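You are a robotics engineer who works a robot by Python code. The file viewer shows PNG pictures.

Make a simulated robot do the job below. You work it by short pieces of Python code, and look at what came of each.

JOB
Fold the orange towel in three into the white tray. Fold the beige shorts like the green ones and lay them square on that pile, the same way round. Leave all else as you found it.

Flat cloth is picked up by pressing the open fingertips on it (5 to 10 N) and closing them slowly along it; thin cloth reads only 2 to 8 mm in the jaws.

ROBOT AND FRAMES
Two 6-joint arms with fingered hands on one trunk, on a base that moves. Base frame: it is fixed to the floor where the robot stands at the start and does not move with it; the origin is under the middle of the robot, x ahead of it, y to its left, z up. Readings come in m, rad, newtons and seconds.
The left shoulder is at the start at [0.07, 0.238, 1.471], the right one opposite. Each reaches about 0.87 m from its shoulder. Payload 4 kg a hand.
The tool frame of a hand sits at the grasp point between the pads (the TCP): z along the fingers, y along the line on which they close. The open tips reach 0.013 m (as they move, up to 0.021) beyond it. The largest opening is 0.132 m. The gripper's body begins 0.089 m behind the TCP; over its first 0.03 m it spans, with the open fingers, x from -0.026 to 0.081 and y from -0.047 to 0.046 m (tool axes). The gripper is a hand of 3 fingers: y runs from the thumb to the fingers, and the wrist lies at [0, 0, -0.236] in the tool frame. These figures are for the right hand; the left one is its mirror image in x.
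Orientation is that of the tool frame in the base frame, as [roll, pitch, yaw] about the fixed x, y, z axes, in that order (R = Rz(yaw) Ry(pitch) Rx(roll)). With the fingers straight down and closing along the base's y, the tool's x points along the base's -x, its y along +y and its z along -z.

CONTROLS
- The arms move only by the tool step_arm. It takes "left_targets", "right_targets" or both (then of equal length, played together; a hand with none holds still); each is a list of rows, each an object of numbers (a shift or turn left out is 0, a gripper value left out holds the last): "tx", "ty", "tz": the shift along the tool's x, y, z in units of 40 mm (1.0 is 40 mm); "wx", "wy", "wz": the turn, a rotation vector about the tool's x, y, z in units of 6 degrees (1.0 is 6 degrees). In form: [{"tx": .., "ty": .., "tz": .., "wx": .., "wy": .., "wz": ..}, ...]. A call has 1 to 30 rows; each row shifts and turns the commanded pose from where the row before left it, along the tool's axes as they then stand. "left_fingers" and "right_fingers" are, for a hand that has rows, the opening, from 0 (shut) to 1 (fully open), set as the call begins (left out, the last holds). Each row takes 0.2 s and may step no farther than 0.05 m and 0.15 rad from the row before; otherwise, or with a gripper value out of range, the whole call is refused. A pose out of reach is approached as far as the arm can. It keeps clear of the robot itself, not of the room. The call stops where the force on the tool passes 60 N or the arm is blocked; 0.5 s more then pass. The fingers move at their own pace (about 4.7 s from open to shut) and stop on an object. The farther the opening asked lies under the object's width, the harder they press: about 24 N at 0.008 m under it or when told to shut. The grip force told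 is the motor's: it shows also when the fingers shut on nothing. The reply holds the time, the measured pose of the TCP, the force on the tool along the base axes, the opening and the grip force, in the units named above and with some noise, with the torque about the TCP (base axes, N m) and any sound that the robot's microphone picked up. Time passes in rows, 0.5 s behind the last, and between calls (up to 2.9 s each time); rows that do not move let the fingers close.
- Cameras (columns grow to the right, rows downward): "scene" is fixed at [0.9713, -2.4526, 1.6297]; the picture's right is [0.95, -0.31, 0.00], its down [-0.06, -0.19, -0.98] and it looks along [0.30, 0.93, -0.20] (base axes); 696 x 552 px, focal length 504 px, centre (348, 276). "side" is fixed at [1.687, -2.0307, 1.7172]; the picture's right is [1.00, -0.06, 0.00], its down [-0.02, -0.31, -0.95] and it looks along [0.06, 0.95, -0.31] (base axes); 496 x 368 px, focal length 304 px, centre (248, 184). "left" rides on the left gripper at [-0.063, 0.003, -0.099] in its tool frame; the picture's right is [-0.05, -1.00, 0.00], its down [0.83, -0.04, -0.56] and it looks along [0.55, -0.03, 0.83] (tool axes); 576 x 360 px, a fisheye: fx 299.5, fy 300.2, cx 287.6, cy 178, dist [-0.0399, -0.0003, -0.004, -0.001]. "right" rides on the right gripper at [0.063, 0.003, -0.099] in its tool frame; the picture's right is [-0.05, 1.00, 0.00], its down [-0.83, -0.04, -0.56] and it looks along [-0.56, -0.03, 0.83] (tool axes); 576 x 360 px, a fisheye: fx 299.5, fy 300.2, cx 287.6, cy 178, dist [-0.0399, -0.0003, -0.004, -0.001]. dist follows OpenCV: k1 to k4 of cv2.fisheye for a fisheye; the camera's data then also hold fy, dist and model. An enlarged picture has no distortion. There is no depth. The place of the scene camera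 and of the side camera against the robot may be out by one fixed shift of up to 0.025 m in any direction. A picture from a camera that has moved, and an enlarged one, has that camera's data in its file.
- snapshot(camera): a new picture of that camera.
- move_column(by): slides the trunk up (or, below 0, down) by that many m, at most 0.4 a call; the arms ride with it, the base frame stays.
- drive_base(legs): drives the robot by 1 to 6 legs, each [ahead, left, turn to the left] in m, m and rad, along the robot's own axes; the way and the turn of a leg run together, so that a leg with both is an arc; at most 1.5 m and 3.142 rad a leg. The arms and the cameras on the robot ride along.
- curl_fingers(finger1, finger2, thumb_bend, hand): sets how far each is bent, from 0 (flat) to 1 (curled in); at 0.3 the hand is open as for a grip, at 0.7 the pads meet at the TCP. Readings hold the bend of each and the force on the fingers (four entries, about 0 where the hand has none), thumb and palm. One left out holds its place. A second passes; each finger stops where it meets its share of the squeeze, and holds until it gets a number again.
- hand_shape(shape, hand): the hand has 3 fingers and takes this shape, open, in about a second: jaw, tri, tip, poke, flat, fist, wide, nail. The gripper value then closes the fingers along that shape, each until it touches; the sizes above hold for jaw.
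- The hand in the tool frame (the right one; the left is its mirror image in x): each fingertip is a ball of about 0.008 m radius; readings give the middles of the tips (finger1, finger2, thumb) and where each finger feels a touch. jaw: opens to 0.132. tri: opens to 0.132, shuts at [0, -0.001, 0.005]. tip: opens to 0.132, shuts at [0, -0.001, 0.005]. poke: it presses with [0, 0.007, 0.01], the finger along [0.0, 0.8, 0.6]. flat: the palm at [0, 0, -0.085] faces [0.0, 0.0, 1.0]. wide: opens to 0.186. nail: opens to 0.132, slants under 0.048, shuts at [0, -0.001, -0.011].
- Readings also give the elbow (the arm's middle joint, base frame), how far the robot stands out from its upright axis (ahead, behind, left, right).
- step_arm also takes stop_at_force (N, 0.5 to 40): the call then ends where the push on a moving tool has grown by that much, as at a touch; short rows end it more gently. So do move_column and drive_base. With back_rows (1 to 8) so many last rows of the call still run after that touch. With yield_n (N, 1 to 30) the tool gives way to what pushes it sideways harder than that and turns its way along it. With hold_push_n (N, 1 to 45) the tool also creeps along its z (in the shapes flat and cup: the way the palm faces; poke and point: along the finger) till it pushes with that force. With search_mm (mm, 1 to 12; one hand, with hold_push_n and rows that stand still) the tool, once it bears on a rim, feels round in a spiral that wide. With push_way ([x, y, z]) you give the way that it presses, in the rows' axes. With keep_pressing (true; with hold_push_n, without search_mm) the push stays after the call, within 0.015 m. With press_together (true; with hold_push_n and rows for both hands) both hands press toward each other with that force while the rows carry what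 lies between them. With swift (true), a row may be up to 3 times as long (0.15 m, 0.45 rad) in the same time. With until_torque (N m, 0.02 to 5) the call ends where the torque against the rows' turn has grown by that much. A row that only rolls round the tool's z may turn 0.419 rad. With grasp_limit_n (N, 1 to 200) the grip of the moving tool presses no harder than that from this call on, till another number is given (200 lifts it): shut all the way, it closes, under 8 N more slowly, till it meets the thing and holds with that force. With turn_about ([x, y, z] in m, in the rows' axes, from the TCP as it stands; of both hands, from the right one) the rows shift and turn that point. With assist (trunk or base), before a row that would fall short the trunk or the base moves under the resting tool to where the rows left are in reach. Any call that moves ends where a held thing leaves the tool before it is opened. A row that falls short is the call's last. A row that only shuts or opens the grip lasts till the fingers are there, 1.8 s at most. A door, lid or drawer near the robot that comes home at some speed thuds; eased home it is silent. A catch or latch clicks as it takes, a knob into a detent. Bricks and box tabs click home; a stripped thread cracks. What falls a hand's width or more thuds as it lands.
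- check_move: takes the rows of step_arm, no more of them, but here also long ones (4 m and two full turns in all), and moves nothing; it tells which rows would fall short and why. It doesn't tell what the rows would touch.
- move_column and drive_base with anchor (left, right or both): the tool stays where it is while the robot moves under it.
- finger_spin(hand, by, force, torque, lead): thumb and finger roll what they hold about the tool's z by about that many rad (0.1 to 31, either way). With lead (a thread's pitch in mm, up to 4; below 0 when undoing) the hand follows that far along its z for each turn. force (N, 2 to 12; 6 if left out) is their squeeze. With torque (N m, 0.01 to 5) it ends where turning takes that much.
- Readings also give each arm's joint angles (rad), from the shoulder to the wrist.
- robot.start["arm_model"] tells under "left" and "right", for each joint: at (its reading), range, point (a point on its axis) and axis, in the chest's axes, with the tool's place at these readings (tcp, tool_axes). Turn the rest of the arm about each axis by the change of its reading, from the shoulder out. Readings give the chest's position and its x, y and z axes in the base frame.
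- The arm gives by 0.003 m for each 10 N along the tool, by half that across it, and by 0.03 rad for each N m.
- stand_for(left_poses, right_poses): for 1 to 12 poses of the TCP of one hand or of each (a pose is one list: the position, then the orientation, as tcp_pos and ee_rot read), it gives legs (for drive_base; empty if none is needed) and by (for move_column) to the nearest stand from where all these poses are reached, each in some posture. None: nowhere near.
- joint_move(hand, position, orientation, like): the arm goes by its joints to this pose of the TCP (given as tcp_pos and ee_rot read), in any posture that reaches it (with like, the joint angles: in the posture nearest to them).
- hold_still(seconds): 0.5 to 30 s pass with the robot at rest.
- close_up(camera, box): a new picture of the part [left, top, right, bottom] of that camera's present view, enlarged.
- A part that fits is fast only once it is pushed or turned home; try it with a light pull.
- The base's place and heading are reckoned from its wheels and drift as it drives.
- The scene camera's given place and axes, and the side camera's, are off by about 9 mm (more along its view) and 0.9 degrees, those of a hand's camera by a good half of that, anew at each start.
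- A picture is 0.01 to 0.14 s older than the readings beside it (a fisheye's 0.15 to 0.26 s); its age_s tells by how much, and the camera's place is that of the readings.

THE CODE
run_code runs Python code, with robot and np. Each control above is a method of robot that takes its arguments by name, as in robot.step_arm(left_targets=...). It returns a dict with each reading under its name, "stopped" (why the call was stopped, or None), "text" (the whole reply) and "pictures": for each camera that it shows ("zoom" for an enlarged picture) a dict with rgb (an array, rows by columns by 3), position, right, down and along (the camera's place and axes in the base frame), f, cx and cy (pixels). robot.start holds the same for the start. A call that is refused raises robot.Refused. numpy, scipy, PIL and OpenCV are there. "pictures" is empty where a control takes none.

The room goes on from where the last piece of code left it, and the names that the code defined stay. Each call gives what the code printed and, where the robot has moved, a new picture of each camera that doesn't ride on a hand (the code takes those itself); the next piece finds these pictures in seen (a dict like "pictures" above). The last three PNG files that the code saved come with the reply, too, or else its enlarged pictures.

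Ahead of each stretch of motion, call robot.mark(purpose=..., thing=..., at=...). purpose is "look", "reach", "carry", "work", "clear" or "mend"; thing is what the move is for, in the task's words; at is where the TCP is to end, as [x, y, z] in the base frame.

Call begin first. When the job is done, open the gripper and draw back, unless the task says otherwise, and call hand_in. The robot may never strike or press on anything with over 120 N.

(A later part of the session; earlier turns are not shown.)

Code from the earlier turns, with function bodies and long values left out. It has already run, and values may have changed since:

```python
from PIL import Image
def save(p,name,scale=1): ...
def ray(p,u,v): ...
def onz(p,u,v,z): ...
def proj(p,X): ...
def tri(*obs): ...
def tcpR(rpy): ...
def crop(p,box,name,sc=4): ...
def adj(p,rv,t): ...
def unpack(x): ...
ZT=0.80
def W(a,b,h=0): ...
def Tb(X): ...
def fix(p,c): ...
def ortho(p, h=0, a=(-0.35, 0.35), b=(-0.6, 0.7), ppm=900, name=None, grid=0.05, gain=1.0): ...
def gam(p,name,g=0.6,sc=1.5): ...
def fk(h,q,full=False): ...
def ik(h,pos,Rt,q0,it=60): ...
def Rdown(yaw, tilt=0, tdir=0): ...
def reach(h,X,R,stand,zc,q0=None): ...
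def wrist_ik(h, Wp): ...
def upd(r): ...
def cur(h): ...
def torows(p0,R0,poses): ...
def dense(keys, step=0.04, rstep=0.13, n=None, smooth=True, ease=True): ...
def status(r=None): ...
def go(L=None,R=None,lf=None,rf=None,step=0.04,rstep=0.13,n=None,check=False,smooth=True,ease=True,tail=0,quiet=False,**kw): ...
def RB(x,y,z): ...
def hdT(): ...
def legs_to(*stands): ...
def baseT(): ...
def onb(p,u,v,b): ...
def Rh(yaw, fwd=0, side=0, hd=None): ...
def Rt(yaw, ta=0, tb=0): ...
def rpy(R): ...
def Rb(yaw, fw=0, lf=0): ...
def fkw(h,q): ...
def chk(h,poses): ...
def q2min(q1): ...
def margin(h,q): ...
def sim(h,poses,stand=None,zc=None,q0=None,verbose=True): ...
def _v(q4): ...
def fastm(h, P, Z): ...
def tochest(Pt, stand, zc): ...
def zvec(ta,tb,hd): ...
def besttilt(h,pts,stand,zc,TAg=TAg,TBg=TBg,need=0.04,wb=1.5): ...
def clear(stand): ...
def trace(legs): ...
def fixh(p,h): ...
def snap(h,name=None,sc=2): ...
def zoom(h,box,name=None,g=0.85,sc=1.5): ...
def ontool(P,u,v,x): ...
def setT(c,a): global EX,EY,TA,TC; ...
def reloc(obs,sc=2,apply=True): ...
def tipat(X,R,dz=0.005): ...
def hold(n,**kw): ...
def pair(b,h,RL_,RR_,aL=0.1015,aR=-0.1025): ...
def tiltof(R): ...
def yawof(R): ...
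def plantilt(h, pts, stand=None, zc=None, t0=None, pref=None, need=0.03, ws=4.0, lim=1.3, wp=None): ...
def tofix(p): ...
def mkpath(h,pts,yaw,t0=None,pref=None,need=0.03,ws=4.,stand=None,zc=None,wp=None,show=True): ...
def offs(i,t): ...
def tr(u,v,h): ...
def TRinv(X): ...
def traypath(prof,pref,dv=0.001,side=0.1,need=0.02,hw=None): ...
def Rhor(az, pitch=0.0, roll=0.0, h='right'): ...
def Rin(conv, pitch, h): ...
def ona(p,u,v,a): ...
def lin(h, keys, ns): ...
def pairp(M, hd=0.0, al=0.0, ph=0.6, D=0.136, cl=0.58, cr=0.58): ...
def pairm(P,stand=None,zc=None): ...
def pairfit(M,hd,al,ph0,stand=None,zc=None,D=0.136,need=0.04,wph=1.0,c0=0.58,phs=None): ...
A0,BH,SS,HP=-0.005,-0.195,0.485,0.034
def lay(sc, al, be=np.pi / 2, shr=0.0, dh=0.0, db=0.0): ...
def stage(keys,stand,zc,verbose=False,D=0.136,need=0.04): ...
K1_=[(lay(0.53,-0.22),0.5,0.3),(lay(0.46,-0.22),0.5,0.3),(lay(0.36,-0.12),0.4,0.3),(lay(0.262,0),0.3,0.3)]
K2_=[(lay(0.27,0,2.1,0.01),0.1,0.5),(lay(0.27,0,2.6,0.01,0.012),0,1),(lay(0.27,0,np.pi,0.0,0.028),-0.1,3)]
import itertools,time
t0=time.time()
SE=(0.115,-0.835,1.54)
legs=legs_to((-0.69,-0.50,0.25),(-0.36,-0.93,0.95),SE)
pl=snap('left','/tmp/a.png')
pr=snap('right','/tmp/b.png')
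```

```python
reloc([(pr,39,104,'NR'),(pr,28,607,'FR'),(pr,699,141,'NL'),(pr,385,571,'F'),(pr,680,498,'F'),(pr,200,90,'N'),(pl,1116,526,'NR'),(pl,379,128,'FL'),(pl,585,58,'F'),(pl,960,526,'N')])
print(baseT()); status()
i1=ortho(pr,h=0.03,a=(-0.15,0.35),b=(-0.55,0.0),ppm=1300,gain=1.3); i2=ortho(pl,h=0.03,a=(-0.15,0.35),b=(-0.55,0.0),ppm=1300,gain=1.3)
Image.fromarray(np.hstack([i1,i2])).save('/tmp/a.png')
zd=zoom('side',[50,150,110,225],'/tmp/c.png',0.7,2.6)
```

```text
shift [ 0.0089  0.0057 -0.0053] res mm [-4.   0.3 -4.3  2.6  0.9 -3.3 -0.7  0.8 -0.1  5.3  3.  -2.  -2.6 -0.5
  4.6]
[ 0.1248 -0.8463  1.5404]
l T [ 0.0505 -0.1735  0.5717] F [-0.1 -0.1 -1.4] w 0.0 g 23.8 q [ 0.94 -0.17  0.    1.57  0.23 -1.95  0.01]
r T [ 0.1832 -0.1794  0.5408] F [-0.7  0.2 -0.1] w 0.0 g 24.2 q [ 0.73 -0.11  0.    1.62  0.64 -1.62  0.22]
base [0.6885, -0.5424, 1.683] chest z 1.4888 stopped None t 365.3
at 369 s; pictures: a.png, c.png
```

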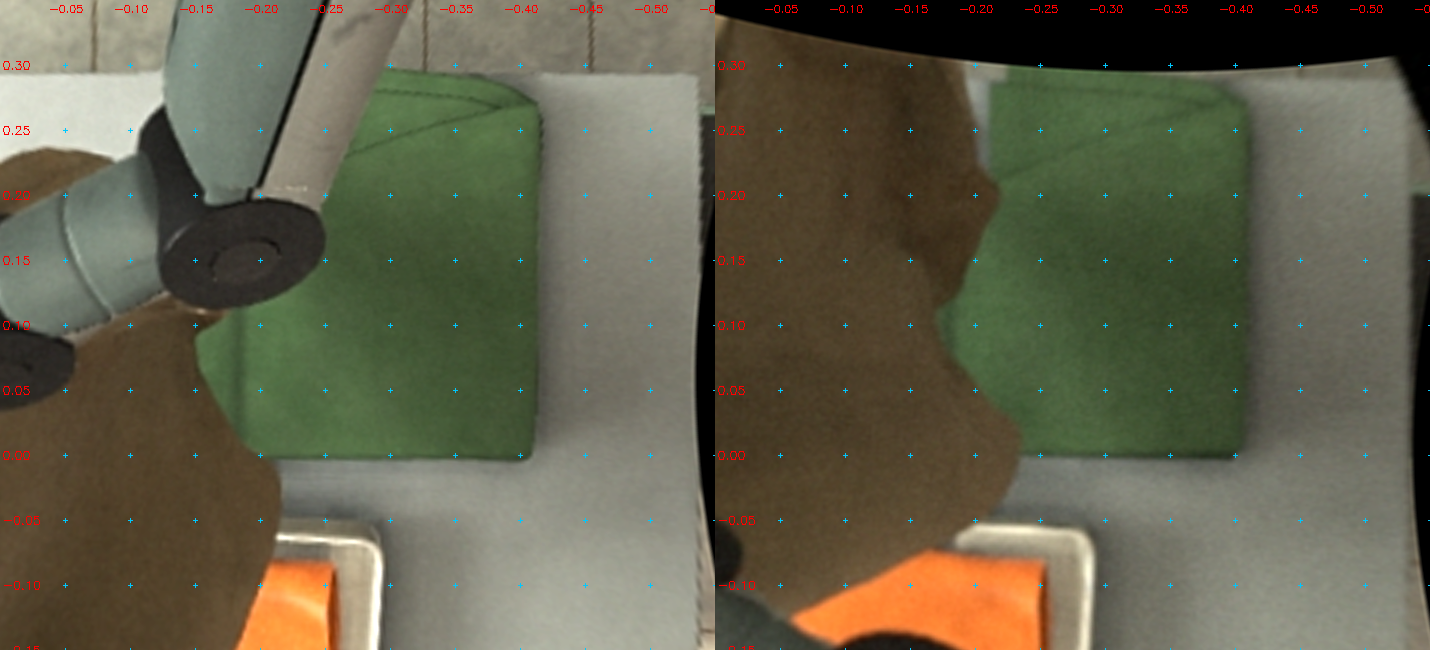

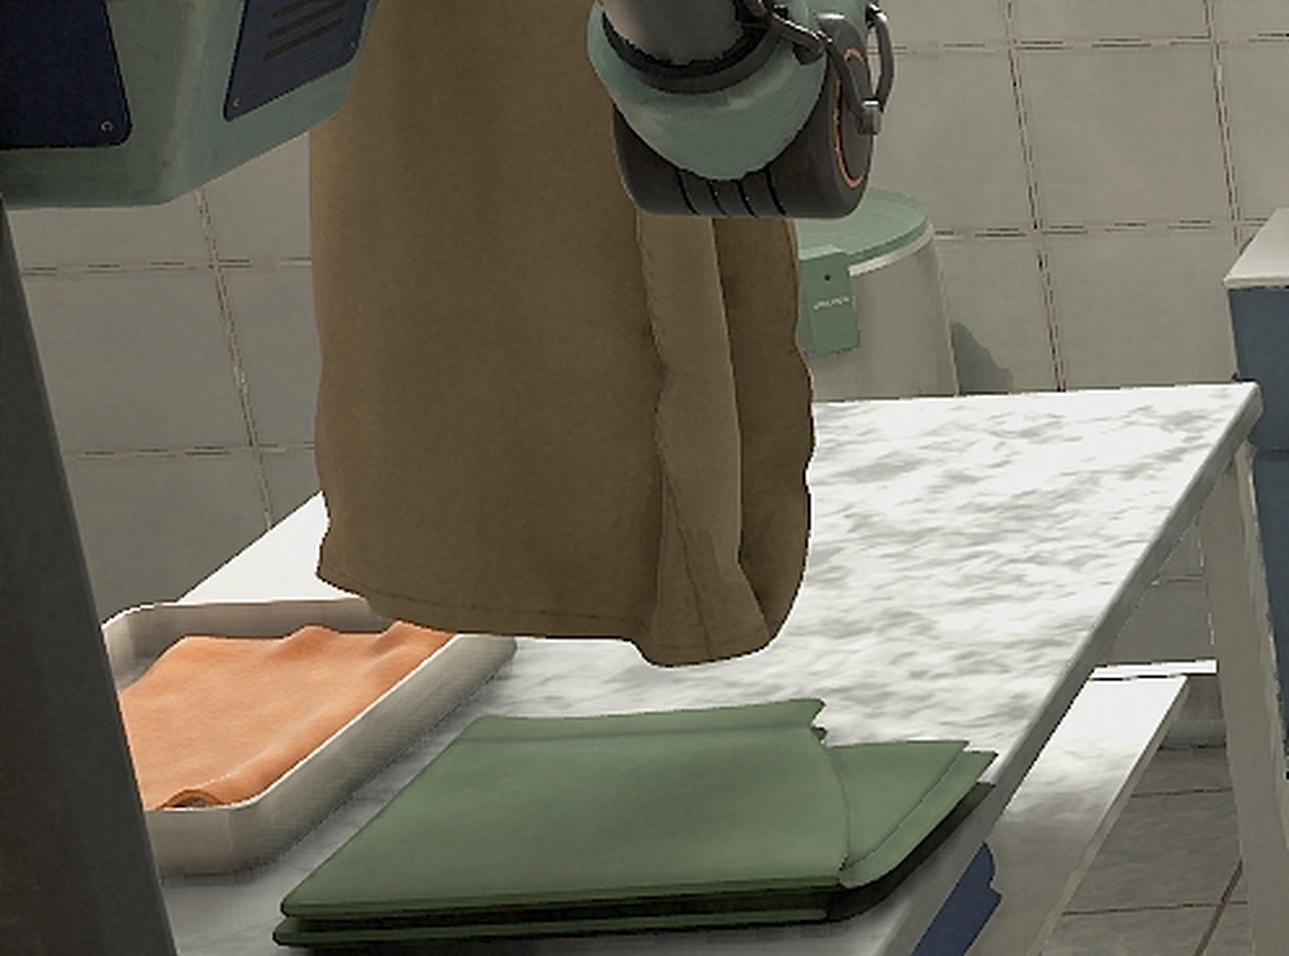

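```python
A0,BH=-0.003,-0.218
def layd(sc,al,dl=0.,db=0.,be=np.pi/2,shr=0.,dh=0.):
    M,hd,al=lay(sc,al,be,shr,dh,db); return (M[0]+dl,M[1],M[2]),hd,al
K1_=[(layd(0.545,-0.24,0.045,0.035),0.55,0.3),(layd(0.50,-0.24,0.045,0.005),0.5,0.3),(layd(0.44,-0.23,0.042,-0.005),0.5,0.3),(layd(0.38,-0.19,0.03,-0.005),0.4,0.3),(layd(0.32,-0.13,0.008),0.4,0.3),(layd(0.268,-0.08,-0.006),0.3,0.3)]
for k in K1_: print(np.round(k[0][0],3),round(k[0][1],2))
for st_ in [tuple(baseT()),(0.07,-0.835,1.33),(0.03,-0.83,1.25),(-0.02,-0.82,1.17),(0.0,-0.86,1.22)]:
    print(np.round(st_,2),'clear',round(clear(st_),3),*stage(K1_,st_,1.489))
```

```text
[ 0.26  -0.14   0.554] 1.33
[ 0.249 -0.212  0.511] 1.33
[ 0.228 -0.277  0.453] 1.34
[ 0.189 -0.33   0.395] 1.38
[ 0.138 -0.381  0.336] 1.44
[ 0.105 -0.432  0.283] 1.49
[ 0.12 -0.85  1.54] clear 0.058 1.41 [array([0.5 , 0.58, 0.58]), array([0.1 , 0.58, 0.58]), array([0.4 , 0.98, 0.58]), array([1.  , 0.98, 0.58]), array([0.4 , 0.76, 0.62]), array([0.3 , 0.62, 0.8 ])]
[ 0.07 -0.84  1.33] clear 0.08 0.94 [array([0.5 , 0.58, 0.58]), array([0.5 , 0.67, 0.58]), array([0.5 , 0.85, 0.58]), array([0.4 , 0.85, 0.58]), array([0.4 , 0.67, 0.76]), array([0.7 , 0.62, 0.89])]
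[ 0.03 -0.83  1.25] clear 0.096 0.88 [array([0.5 , 0.58, 0.58]), array([0.5 , 0.67, 0.58]), array([0.4 , 0.85, 0.58]), array([0.4 , 0.89, 0.58]), array([0.4 , 0.71, 0.71]), array([0.3 , 0.62, 0.85])]
[-0.02 -0.82  1.17] clear 0.067 0.87 [array([0.5 , 0.58, 0.58]), array([0.4 , 0.62, 0.58]), array([0.3 , 0.85, 0.58]), array([0.1 , 0.89, 0.58]), array([0.1 , 0.76, 0.67]), array([0.2 , 0.71, 0.76])]
[ 0.   -0.86  1.22] clear 0.095 0.47 [array([0.6 , 0.58, 0.58]), array([0.5 , 0.58, 0.58]), array([0.3 , 0.71, 0.58]), array([0.2 , 0.8 , 0.58]), array([0.1 , 0.67, 0.67]), array([0.2 , 0.62, 0.8 ])]
at 369 s; pictures: none, as the robot has not moved
```

```python
def fitk(keys,**kw):
    return [pairfit(M,hd,al,ph,wph=3,phs=np.arange(ph-0.2,ph+0.31,0.05),**kw) for (M,hd,al),ph,_ in keys]
P_=fitk(K1_)
LK=[p[0] for p in P_]; RK=[p[1] for p in P_]
r=go(LK,RK,check=True,step=0.02,rstep=0.07)
if 'fall short' not in r['text']:
    robot.mark(purpose='work',thing='beige shorts',at=[float(x) for x in RK[-1][0]])
    r=go(LK[:4],RK[:4],step=0.018,rstep=0.06)
pl=snap('left','/tmp/a.png'); pr=snap('right','/tmp/b.png'); zd=zoom('side',[50,160,120,230],'/tmp/c.png',0.7,2.6)
```

```text
[ 0.26  -0.14   0.554] al -0.24 ph 0.55 cl 0.57 cr 0.57 m 0.05 0.47
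[ 0.249 -0.212  0.511] al -0.24 ph 0.50 cl 0.81 cr 0.57 m 0.04 0.45
[ 0.228 -0.277  0.453] al -0.23 ph 0.45 cl 0.99 cr 0.57 m 0.04 0.43
[ 0.189 -0.33   0.395] al -0.19 ph 0.35 cl 1.02 cr 0.57 m 0.04 0.28
[ 0.138 -0.381  0.336] al -0.13 ph 0.40 cl 0.78 cr 0.63 m 0.06 0.04
[ 0.105 -0.432  0.283] al -0.08 ph 0.30 cl 0.60 cr 0.81 m 0.05 0.04
32 rows: every row is in reach
left fingertips at the last pose, as now bent (base frame): [[0.555, -0.135, 1.091], [0.534, -0.132, 1.079], [0.544, -0.148, 1.082]]
right fingertips at the last pose, as now bent (base frame): [[0.665, -0.127, 1.084], [0.68, -0.122, 1.066], [0.674, -0.14, 1.071]]
left err [-0.3 -1.  -0.6] rot 0.003
right err [-1.5 -0.6 -0.3] rot 0.004
l T [ 0.1232 -0.3187  0.4074] F [ 1.5  0.1 -1.1] w 0.0 g 23.8 q [ 0.43 -0.13  0.    1.72  0.79 -1.9   0.03]
r T [ 0.2532 -0.3434  0.382 ] F [-1.5 -0.1  0.4] w 0.0 g 24.1 q [ 0.13  0.12  0.    2.09  0.78 -1.62  0.4 ]
base [0.6885, -0.5424, 1.683] chest z 1.4888 stopped None t 374.2
at 374 s; pictures: scene, side, a.png, b.png, c.png
```

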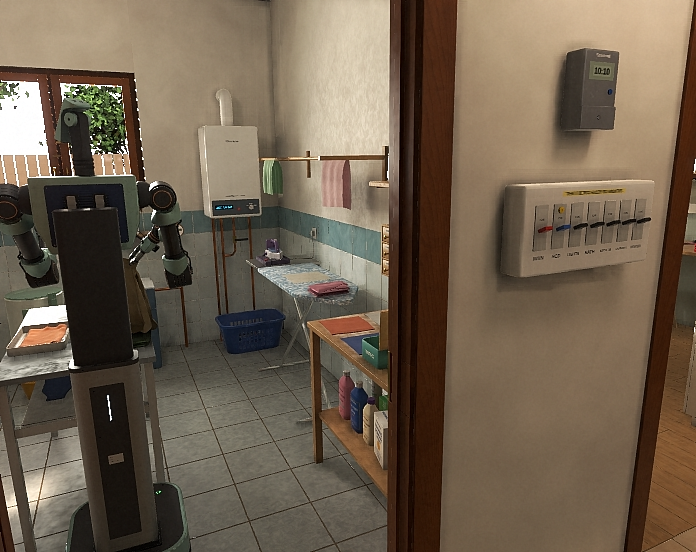

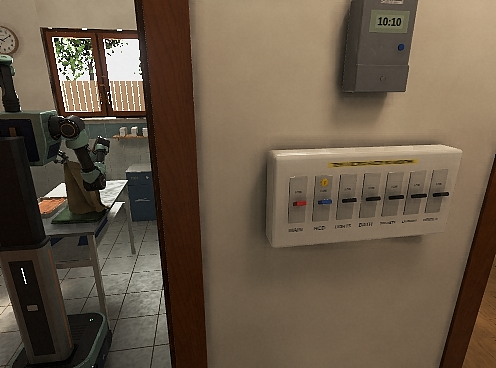

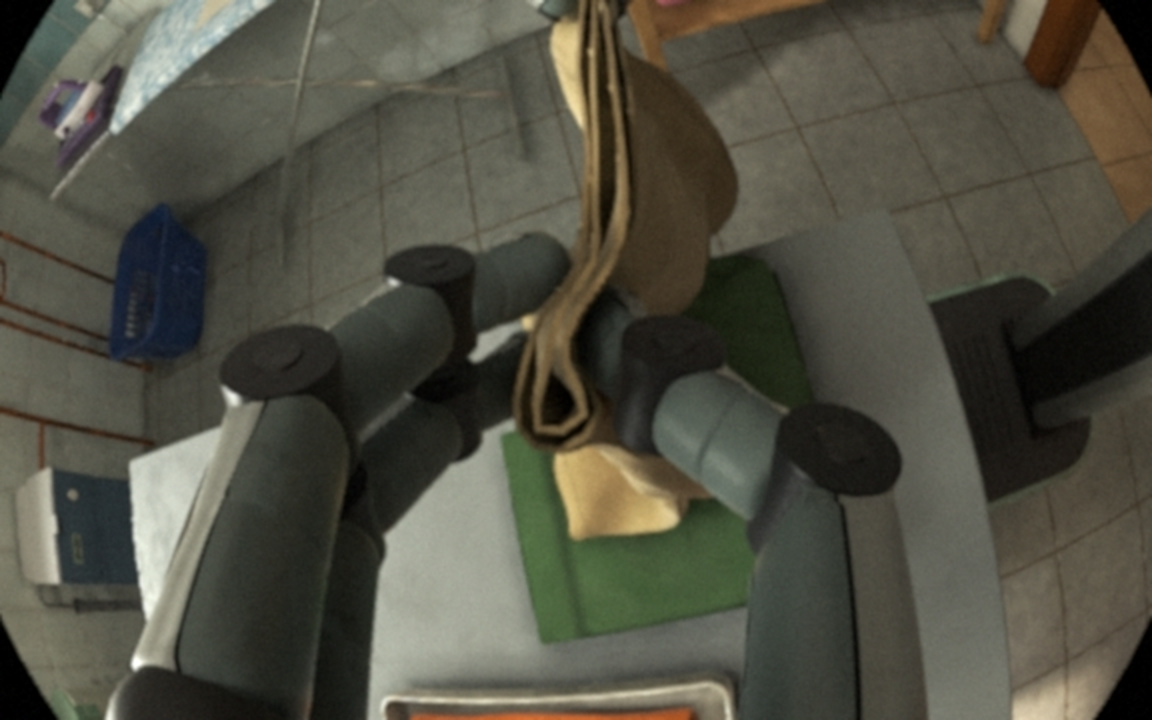

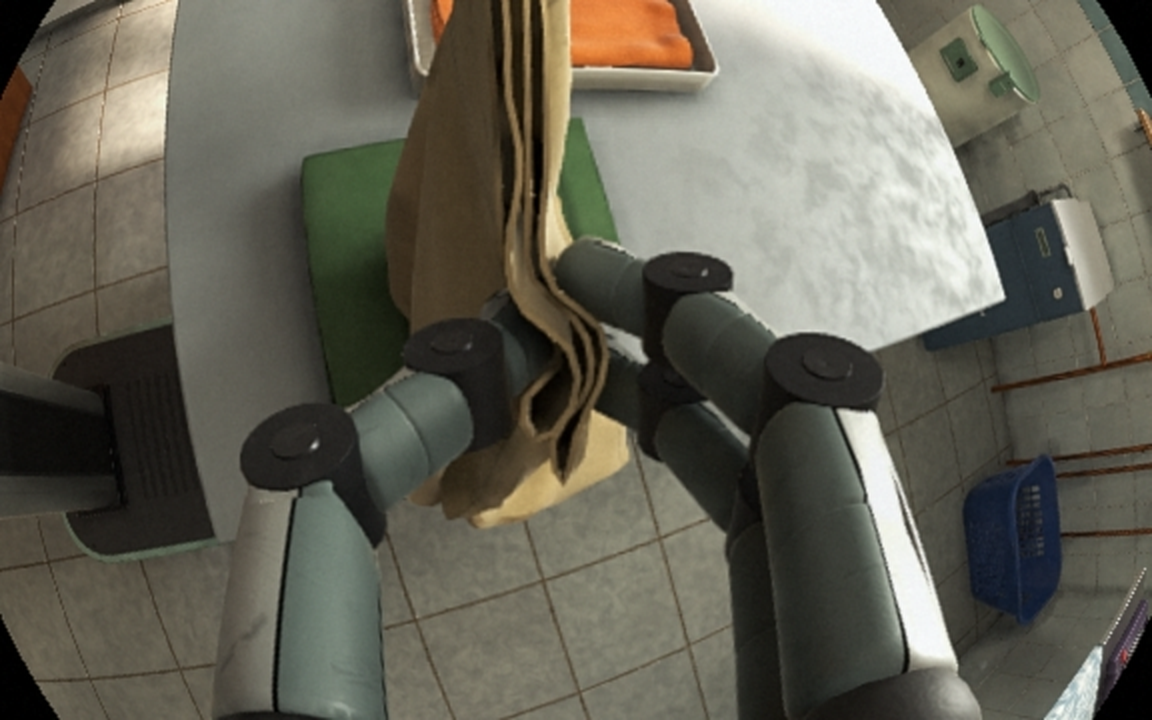

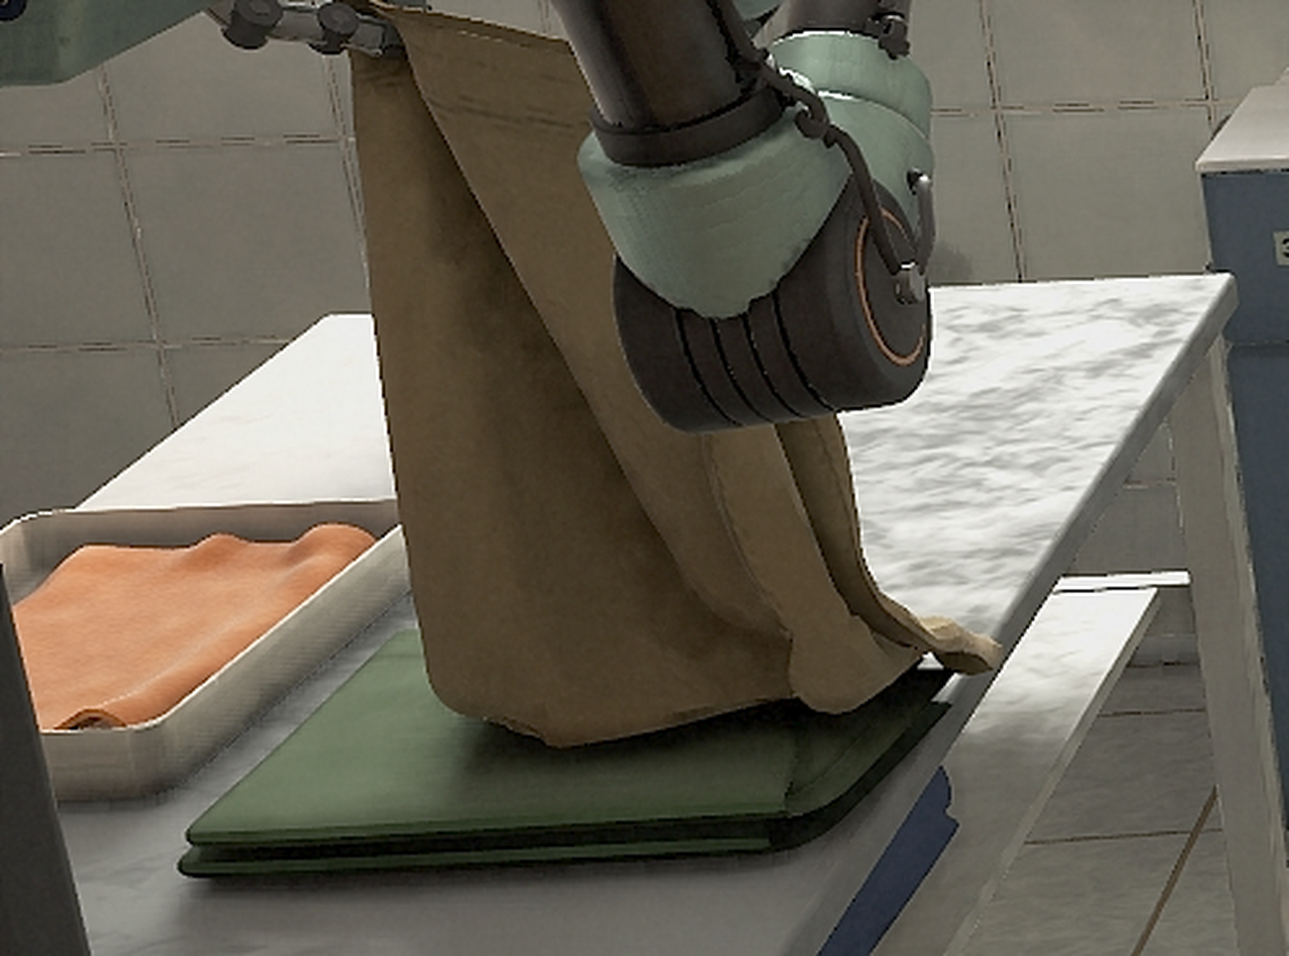

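```python
i1=ortho(pr,h=0.036,a=(-0.1,0.42),b=(-0.5,-0.05),ppm=1400,gain=1.3); i2=ortho(pl,h=0.036,a=(-0.1,0.42),b=(-0.5,-0.05),ppm=1400,gain=1.3)
Image.fromarray(np.hstack([i1,i2])).save('/tmp/a.png')
zd2=zoom('side',[68,197,112,222],'/tmp/b.png',0.6,2.6)
zs=zoom('scene',[125,270,175,350],'/tmp/c.png',0.6,1.7)
b_=tofix(zd)
for u in [(560,745),(480,718),(435,695),(835,712),(795,697),(1000,660),(920,660)]: print(u,Tb(onz(b_,u[0]/2.6,u[1]/2.6,ZT+0.033)).round(3))
print('green',[Tb(onz(b_,u[0]/2.6,u[1]/2.6,ZT+0.03)).round(3) for u in [(188,835),(790,810),(395,631)]])
```

```text
(560, 745) [ 0.144 -0.329  0.033]
(480, 718) [ 0.092 -0.287  0.033]
(435, 695) [ 0.058 -0.251  0.033]
(835, 712) [ 0.268 -0.308  0.033]
(795, 697) [ 0.242 -0.284  0.033]
(1000, 660) [ 0.335 -0.249  0.033]
(920, 660) [ 0.293 -0.243  0.033]
green [array([ 0.001, -0.406,  0.03 ]), array([ 0.279, -0.423,  0.03 ]), array([ 0.001, -0.147,  0.03 ])]
at 374 s; pictures: a.png, b.png, c.png
```

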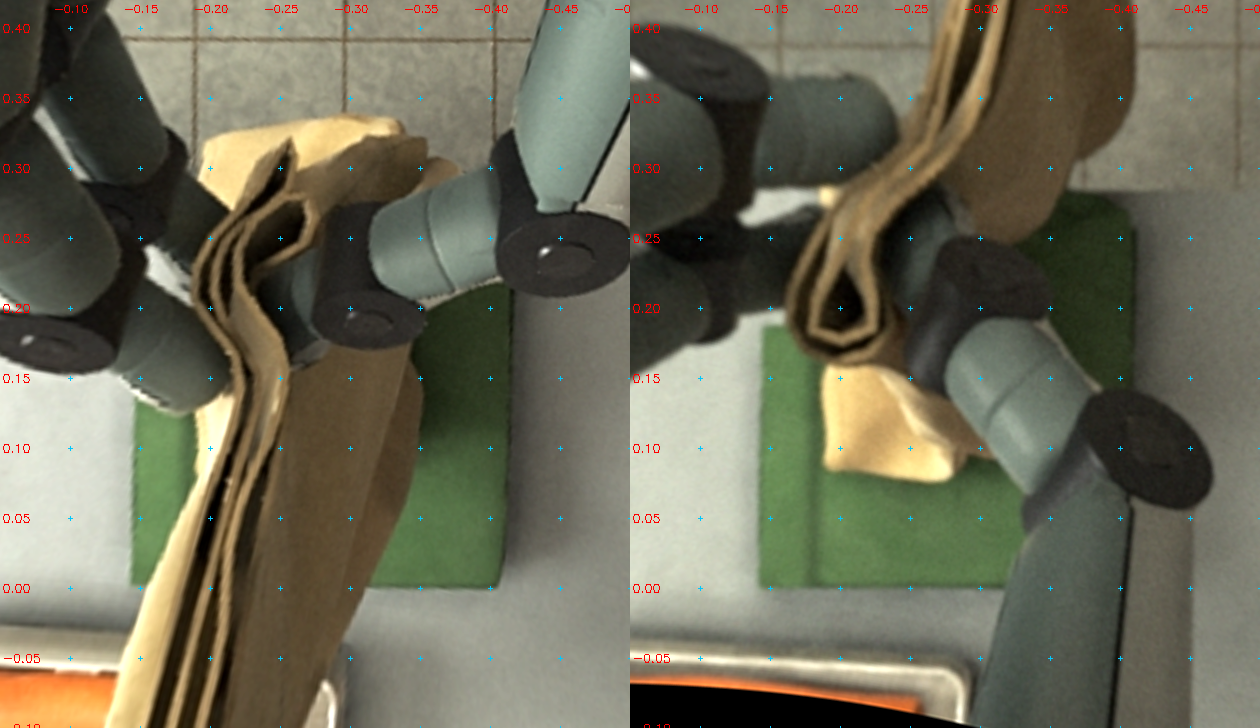

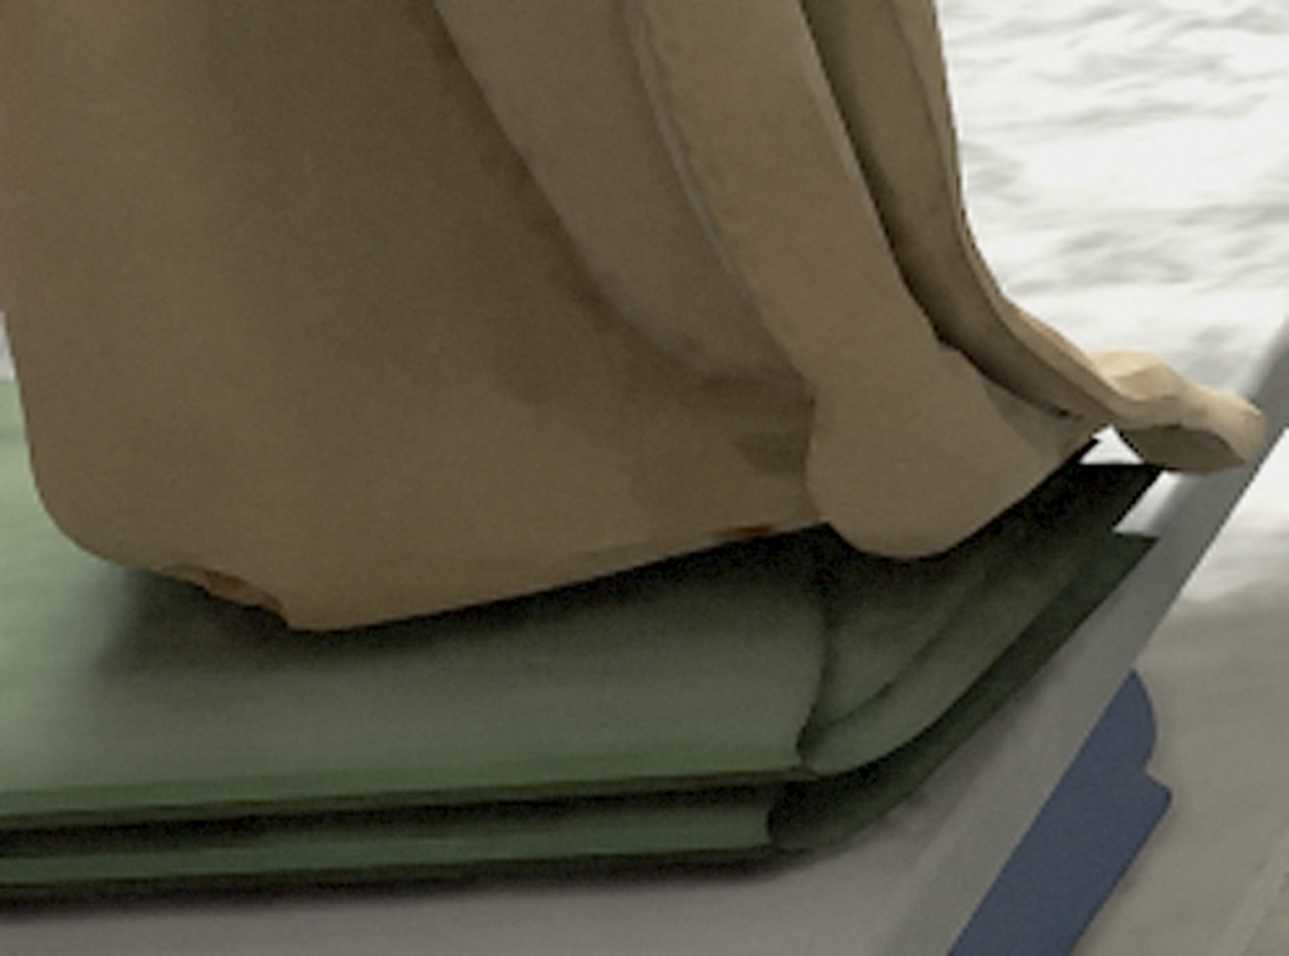

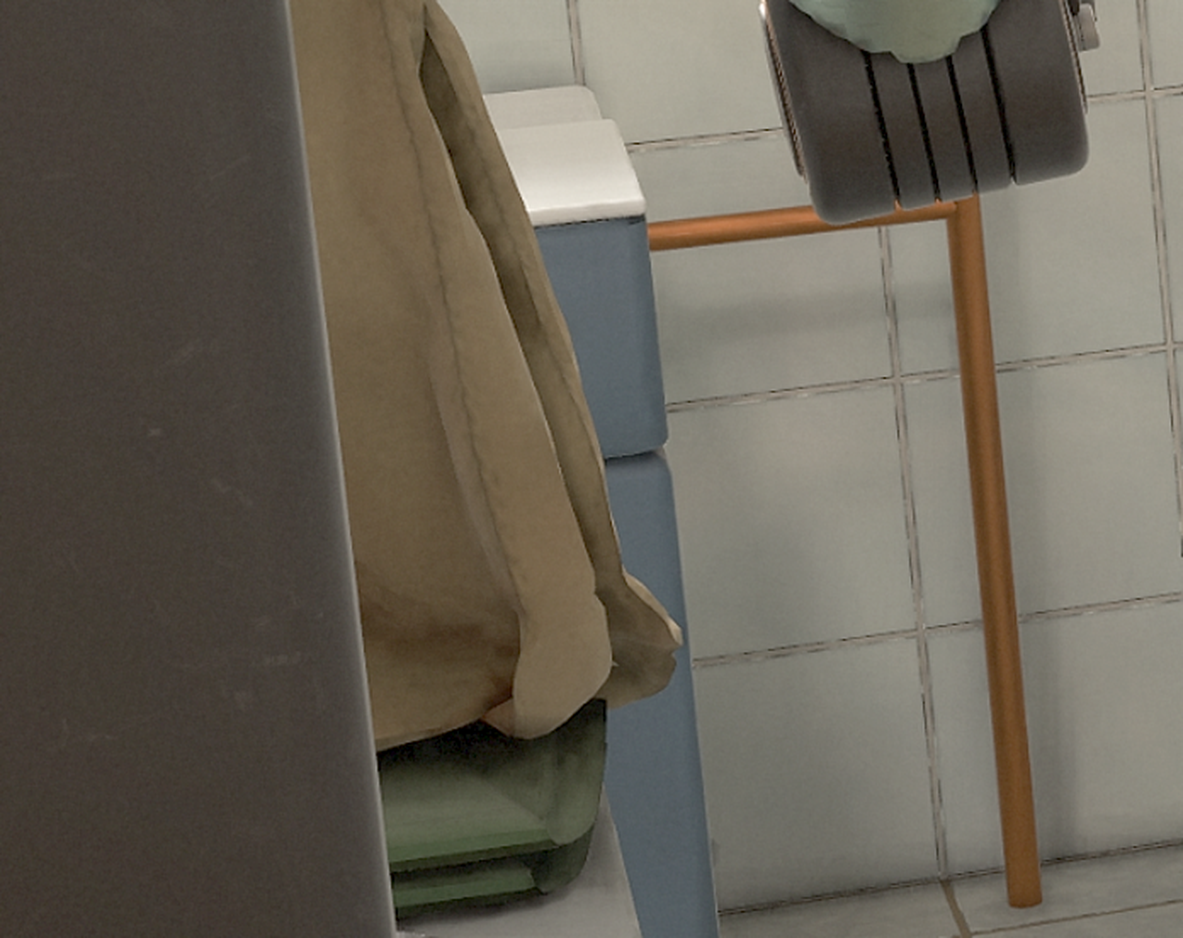

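```python
def kk(a,b,h,al,ph): return (((a,b,h),np.pi/2+al,al),ph,0.3)
K3_=[kk(0.185,-0.27,0.475,-0.2,0.45),kk(0.19,-0.19,0.545,-0.2,0.55),kk(0.195,-0.135,0.525,-0.18,0.55),kk(0.19,-0.165,0.475,-0.18,0.5),kk(0.175,-0.23,0.455,-0.18,0.5),kk(0.16,-0.30,0.442,-0.17,0.45),kk(0.142,-0.365,0.385,-0.14,0.4)]
P_=fitk(K3_); LK=[p[0] for p in P_]; RK=[p[1] for p in P_]
r=go(LK,RK,check=True,step=0.02,rstep=0.07)
if 'fall short' not in r['text']:
    robot.mark(purpose='mend',thing='beige shorts',at=[float(x) for x in RK[-1][0]])
    r=go(LK,RK,step=0.02,rstep=0.06)
pl=snap('left','/tmp/a.png'); pr=snap('right'); zd=zoom('side',[50,160,120,230],'/tmp/c.png',0.7,2.6)
i1=ortho(pr,h=0.036,a=(-0.1,0.42),b=(-0.5,-0.05),ppm=1400,gain=1.3); i2=ortho(pl,h=0.036,a=(-0.1,0.42),b=(-0.5,-0.05),ppm=1400,gain=1.3)
Image.fromarray(np.hstack([i1,i2])).save('/tmp/b.png')
```

```text
[ 0.185 -0.27   0.475] al -0.2 ph 0.50 cl 0.78 cr 0.57 m 0.04 0.21
[ 0.19  -0.19   0.545] al -0.2 ph 0.55 cl 0.57 cr 0.57 m 0.07 0.31
[ 0.195 -0.135  0.525] al -0.18 ph 0.55 cl 0.57 cr 0.57 m 0.14 0.33
[ 0.19  -0.165  0.475] al -0.18 ph 0.50 cl 0.57 cr 0.57 m 0.09 0.30
[ 0.175 -0.23   0.455] al -0.18 ph 0.50 cl 0.63 cr 0.57 m 0.04 0.17
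[ 0.16  -0.3    0.442] al -0.17 ph 0.50 cl 0.78 cr 0.57 m 0.05 0.08
[ 0.142 -0.365  0.385] al -0.14 ph 0.45 cl 0.78 cr 0.63 m 0.04 0.05
30 rows: every row is in reach
left fingertips at the last pose, as now bent (base frame): [[0.582, -0.061, 1.2], [0.563, -0.054, 1.187], [0.571, -0.071, 1.188]]
right fingertips at the last pose, as now bent (base frame): [[0.693, -0.059, 1.182], [0.71, -0.053, 1.166], [0.701, -0.07, 1.168]]
left err [-0.5 -0.1  0.5] rot 0.001
right err [ 0.5  1.8 -0.2] rot 0.006
l T [ 0.0748 -0.3557  0.395 ] F [ 0.8  0.  -1.1] w 0.0 g 23.8 q [ 0.23 -0.11  0.    2.06  0.62 -1.91  0.  ]
r T [ 0.2094 -0.3727  0.3753] F [-1.3  0.1  0.2] w 0.0 g 24.5 q [-0.01 -0.09  0.    2.2   0.62 -1.62  0.19]
base [0.6885, -0.5424, 1.683] chest z 1.4888 stopped None t 381.9
at 382 s; pictures: scene, side, a.png, c.png, b.png
```

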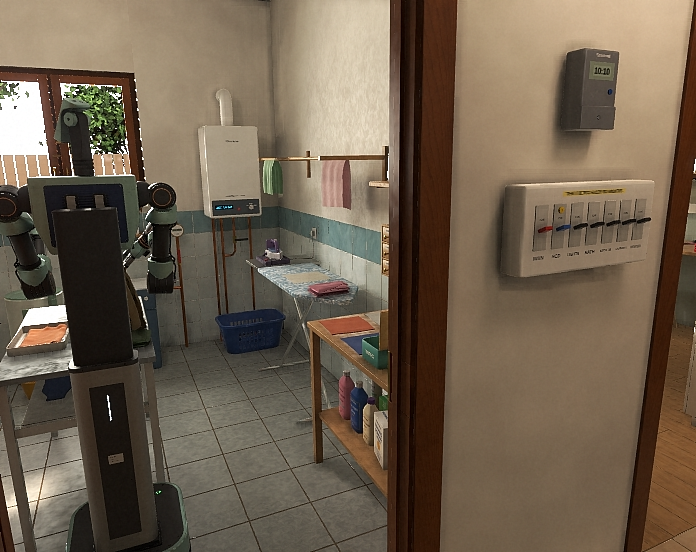

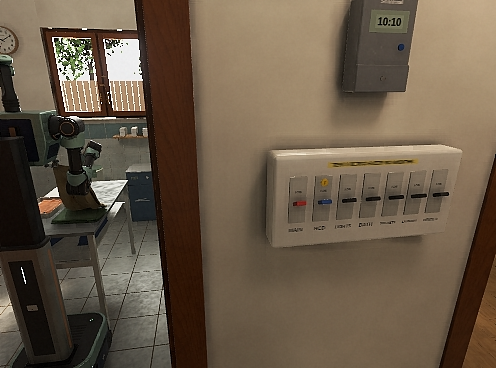

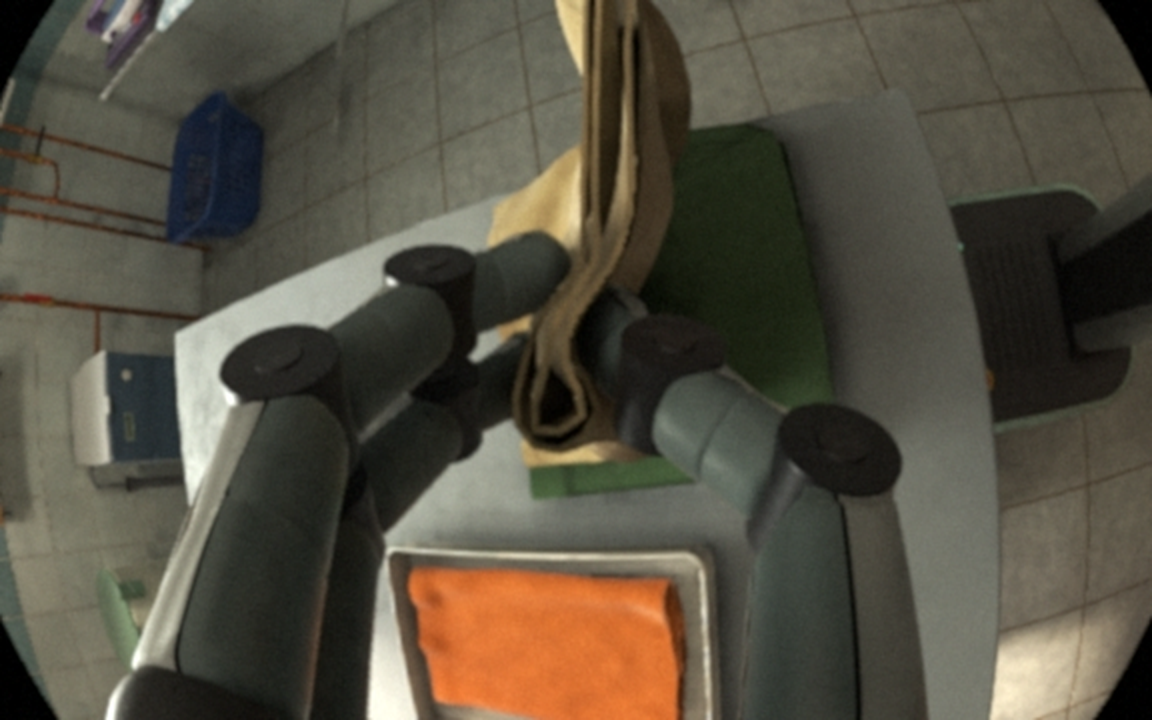

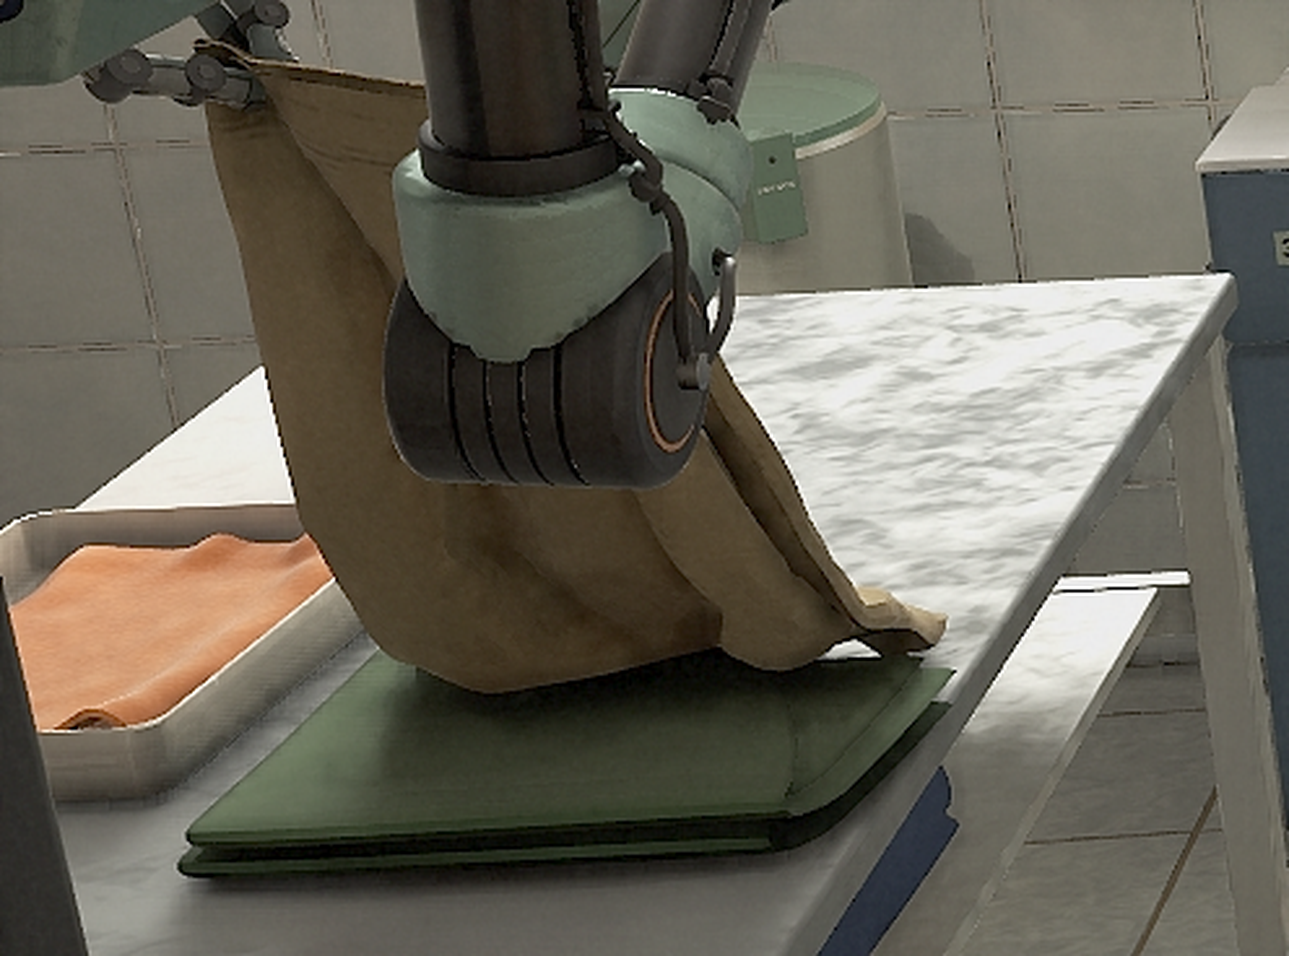

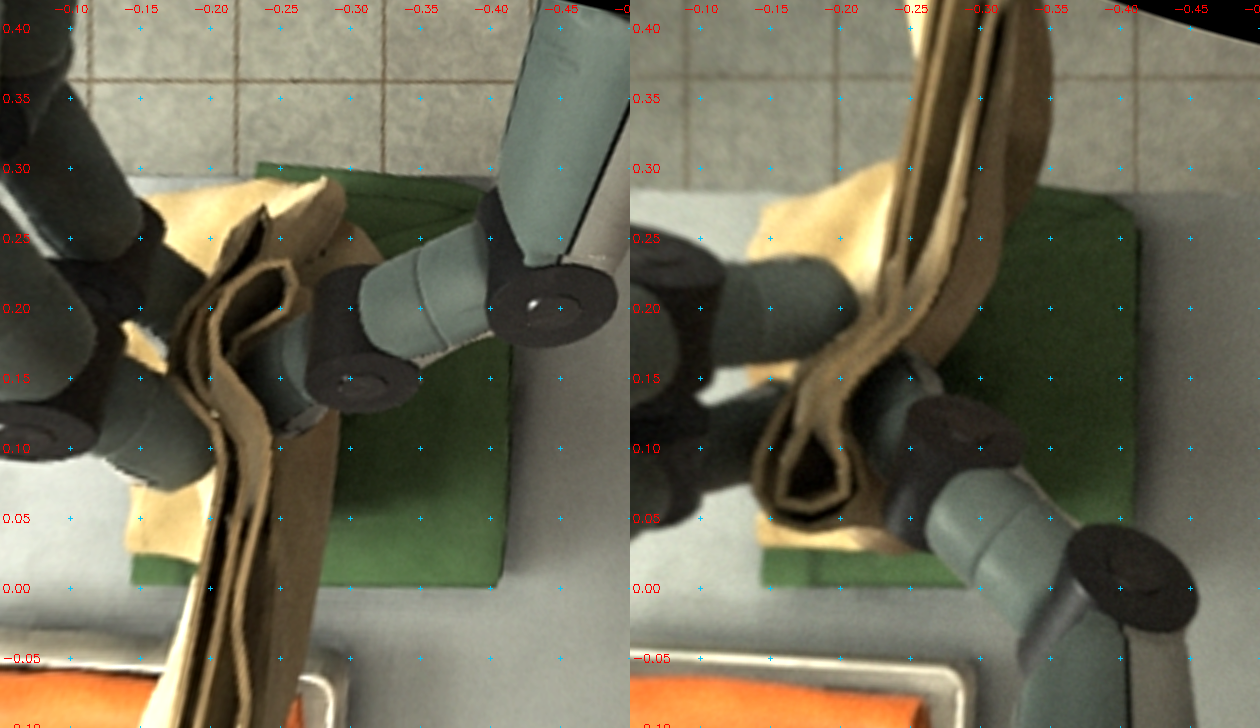

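```python
K4_=[kk(0.148,-0.405,0.388,-0.14,0.35),kk(0.148,-0.432,0.385,-0.14,0.3)]
P_=fitk(K4_); LK=[p[0] for p in P_]; RK=[p[1] for p in P_]
r=go(LK,RK,check=True,step=0.015,rstep=0.06)
if 'fall short' not in r['text']:
    robot.mark(purpose='work',thing='beige shorts',at=[float(x) for x in W(0.17,-0.44,0.28)])
    r=go(LK,RK,step=0.012,rstep=0.05)
pl=snap('left','/tmp/a.png'); pr=snap('right'); zd=zoom('side',[50,160,120,230],'/tmp/c.png',0.7,2.6)
i1=ortho(pr,h=0.036,a=(-0.1,0.42),b=(-0.5,-0.05),ppm=1400,gain=1.3); i2=ortho(pl,h=0.036,a=(-0.1,0.42),b=(-0.5,-0.05),ppm=1400,gain=1.3)
Image.fromarray(np.hstack([i1,i2])).save('/tmp/b.png')
```

```text
[ 0.148 -0.405  0.388] al -0.14 ph 0.40 cl 0.87 cr 0.60 m 0.06 0.05
[ 0.148 -0.432  0.385] al -0.14 ph 0.40 cl 0.87 cr 0.60 m 0.04 0.04
6 rows: every row is in reach
left fingertips at the last pose, as now bent (base frame): [[0.598, -0.126, 1.2], [0.58, -0.119, 1.185], [0.587, -0.137, 1.188]]
right fingertips at the last pose, as now bent (base frame): [[0.707, -0.125, 1.181], [0.725, -0.121, 1.166], [0.716, -0.138, 1.168]]
left err [0.1 0.6 0.3] rot 0.002
right err [ 0.3 -0.   0.4] rot 0.006
l T [ 0.0815 -0.422   0.3948] F [ 0.7 -0.2 -0.8] w 0.0 g 24.0 q [ 0.08 -0.11  0.    2.22  0.73 -1.96  0.08]
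r T [ 0.215  -0.4414  0.3759] F [-1.2  0.1 -0.1] w 0.0 g 24.2 q [-0.18 -0.1   0.    2.4   0.61 -1.71  0.21]
base [0.6885, -0.5424, 1.683] chest z 1.4888 stopped None t 383.8
at 384 s; pictures: scene, side, a.png, c.png, b.png
```

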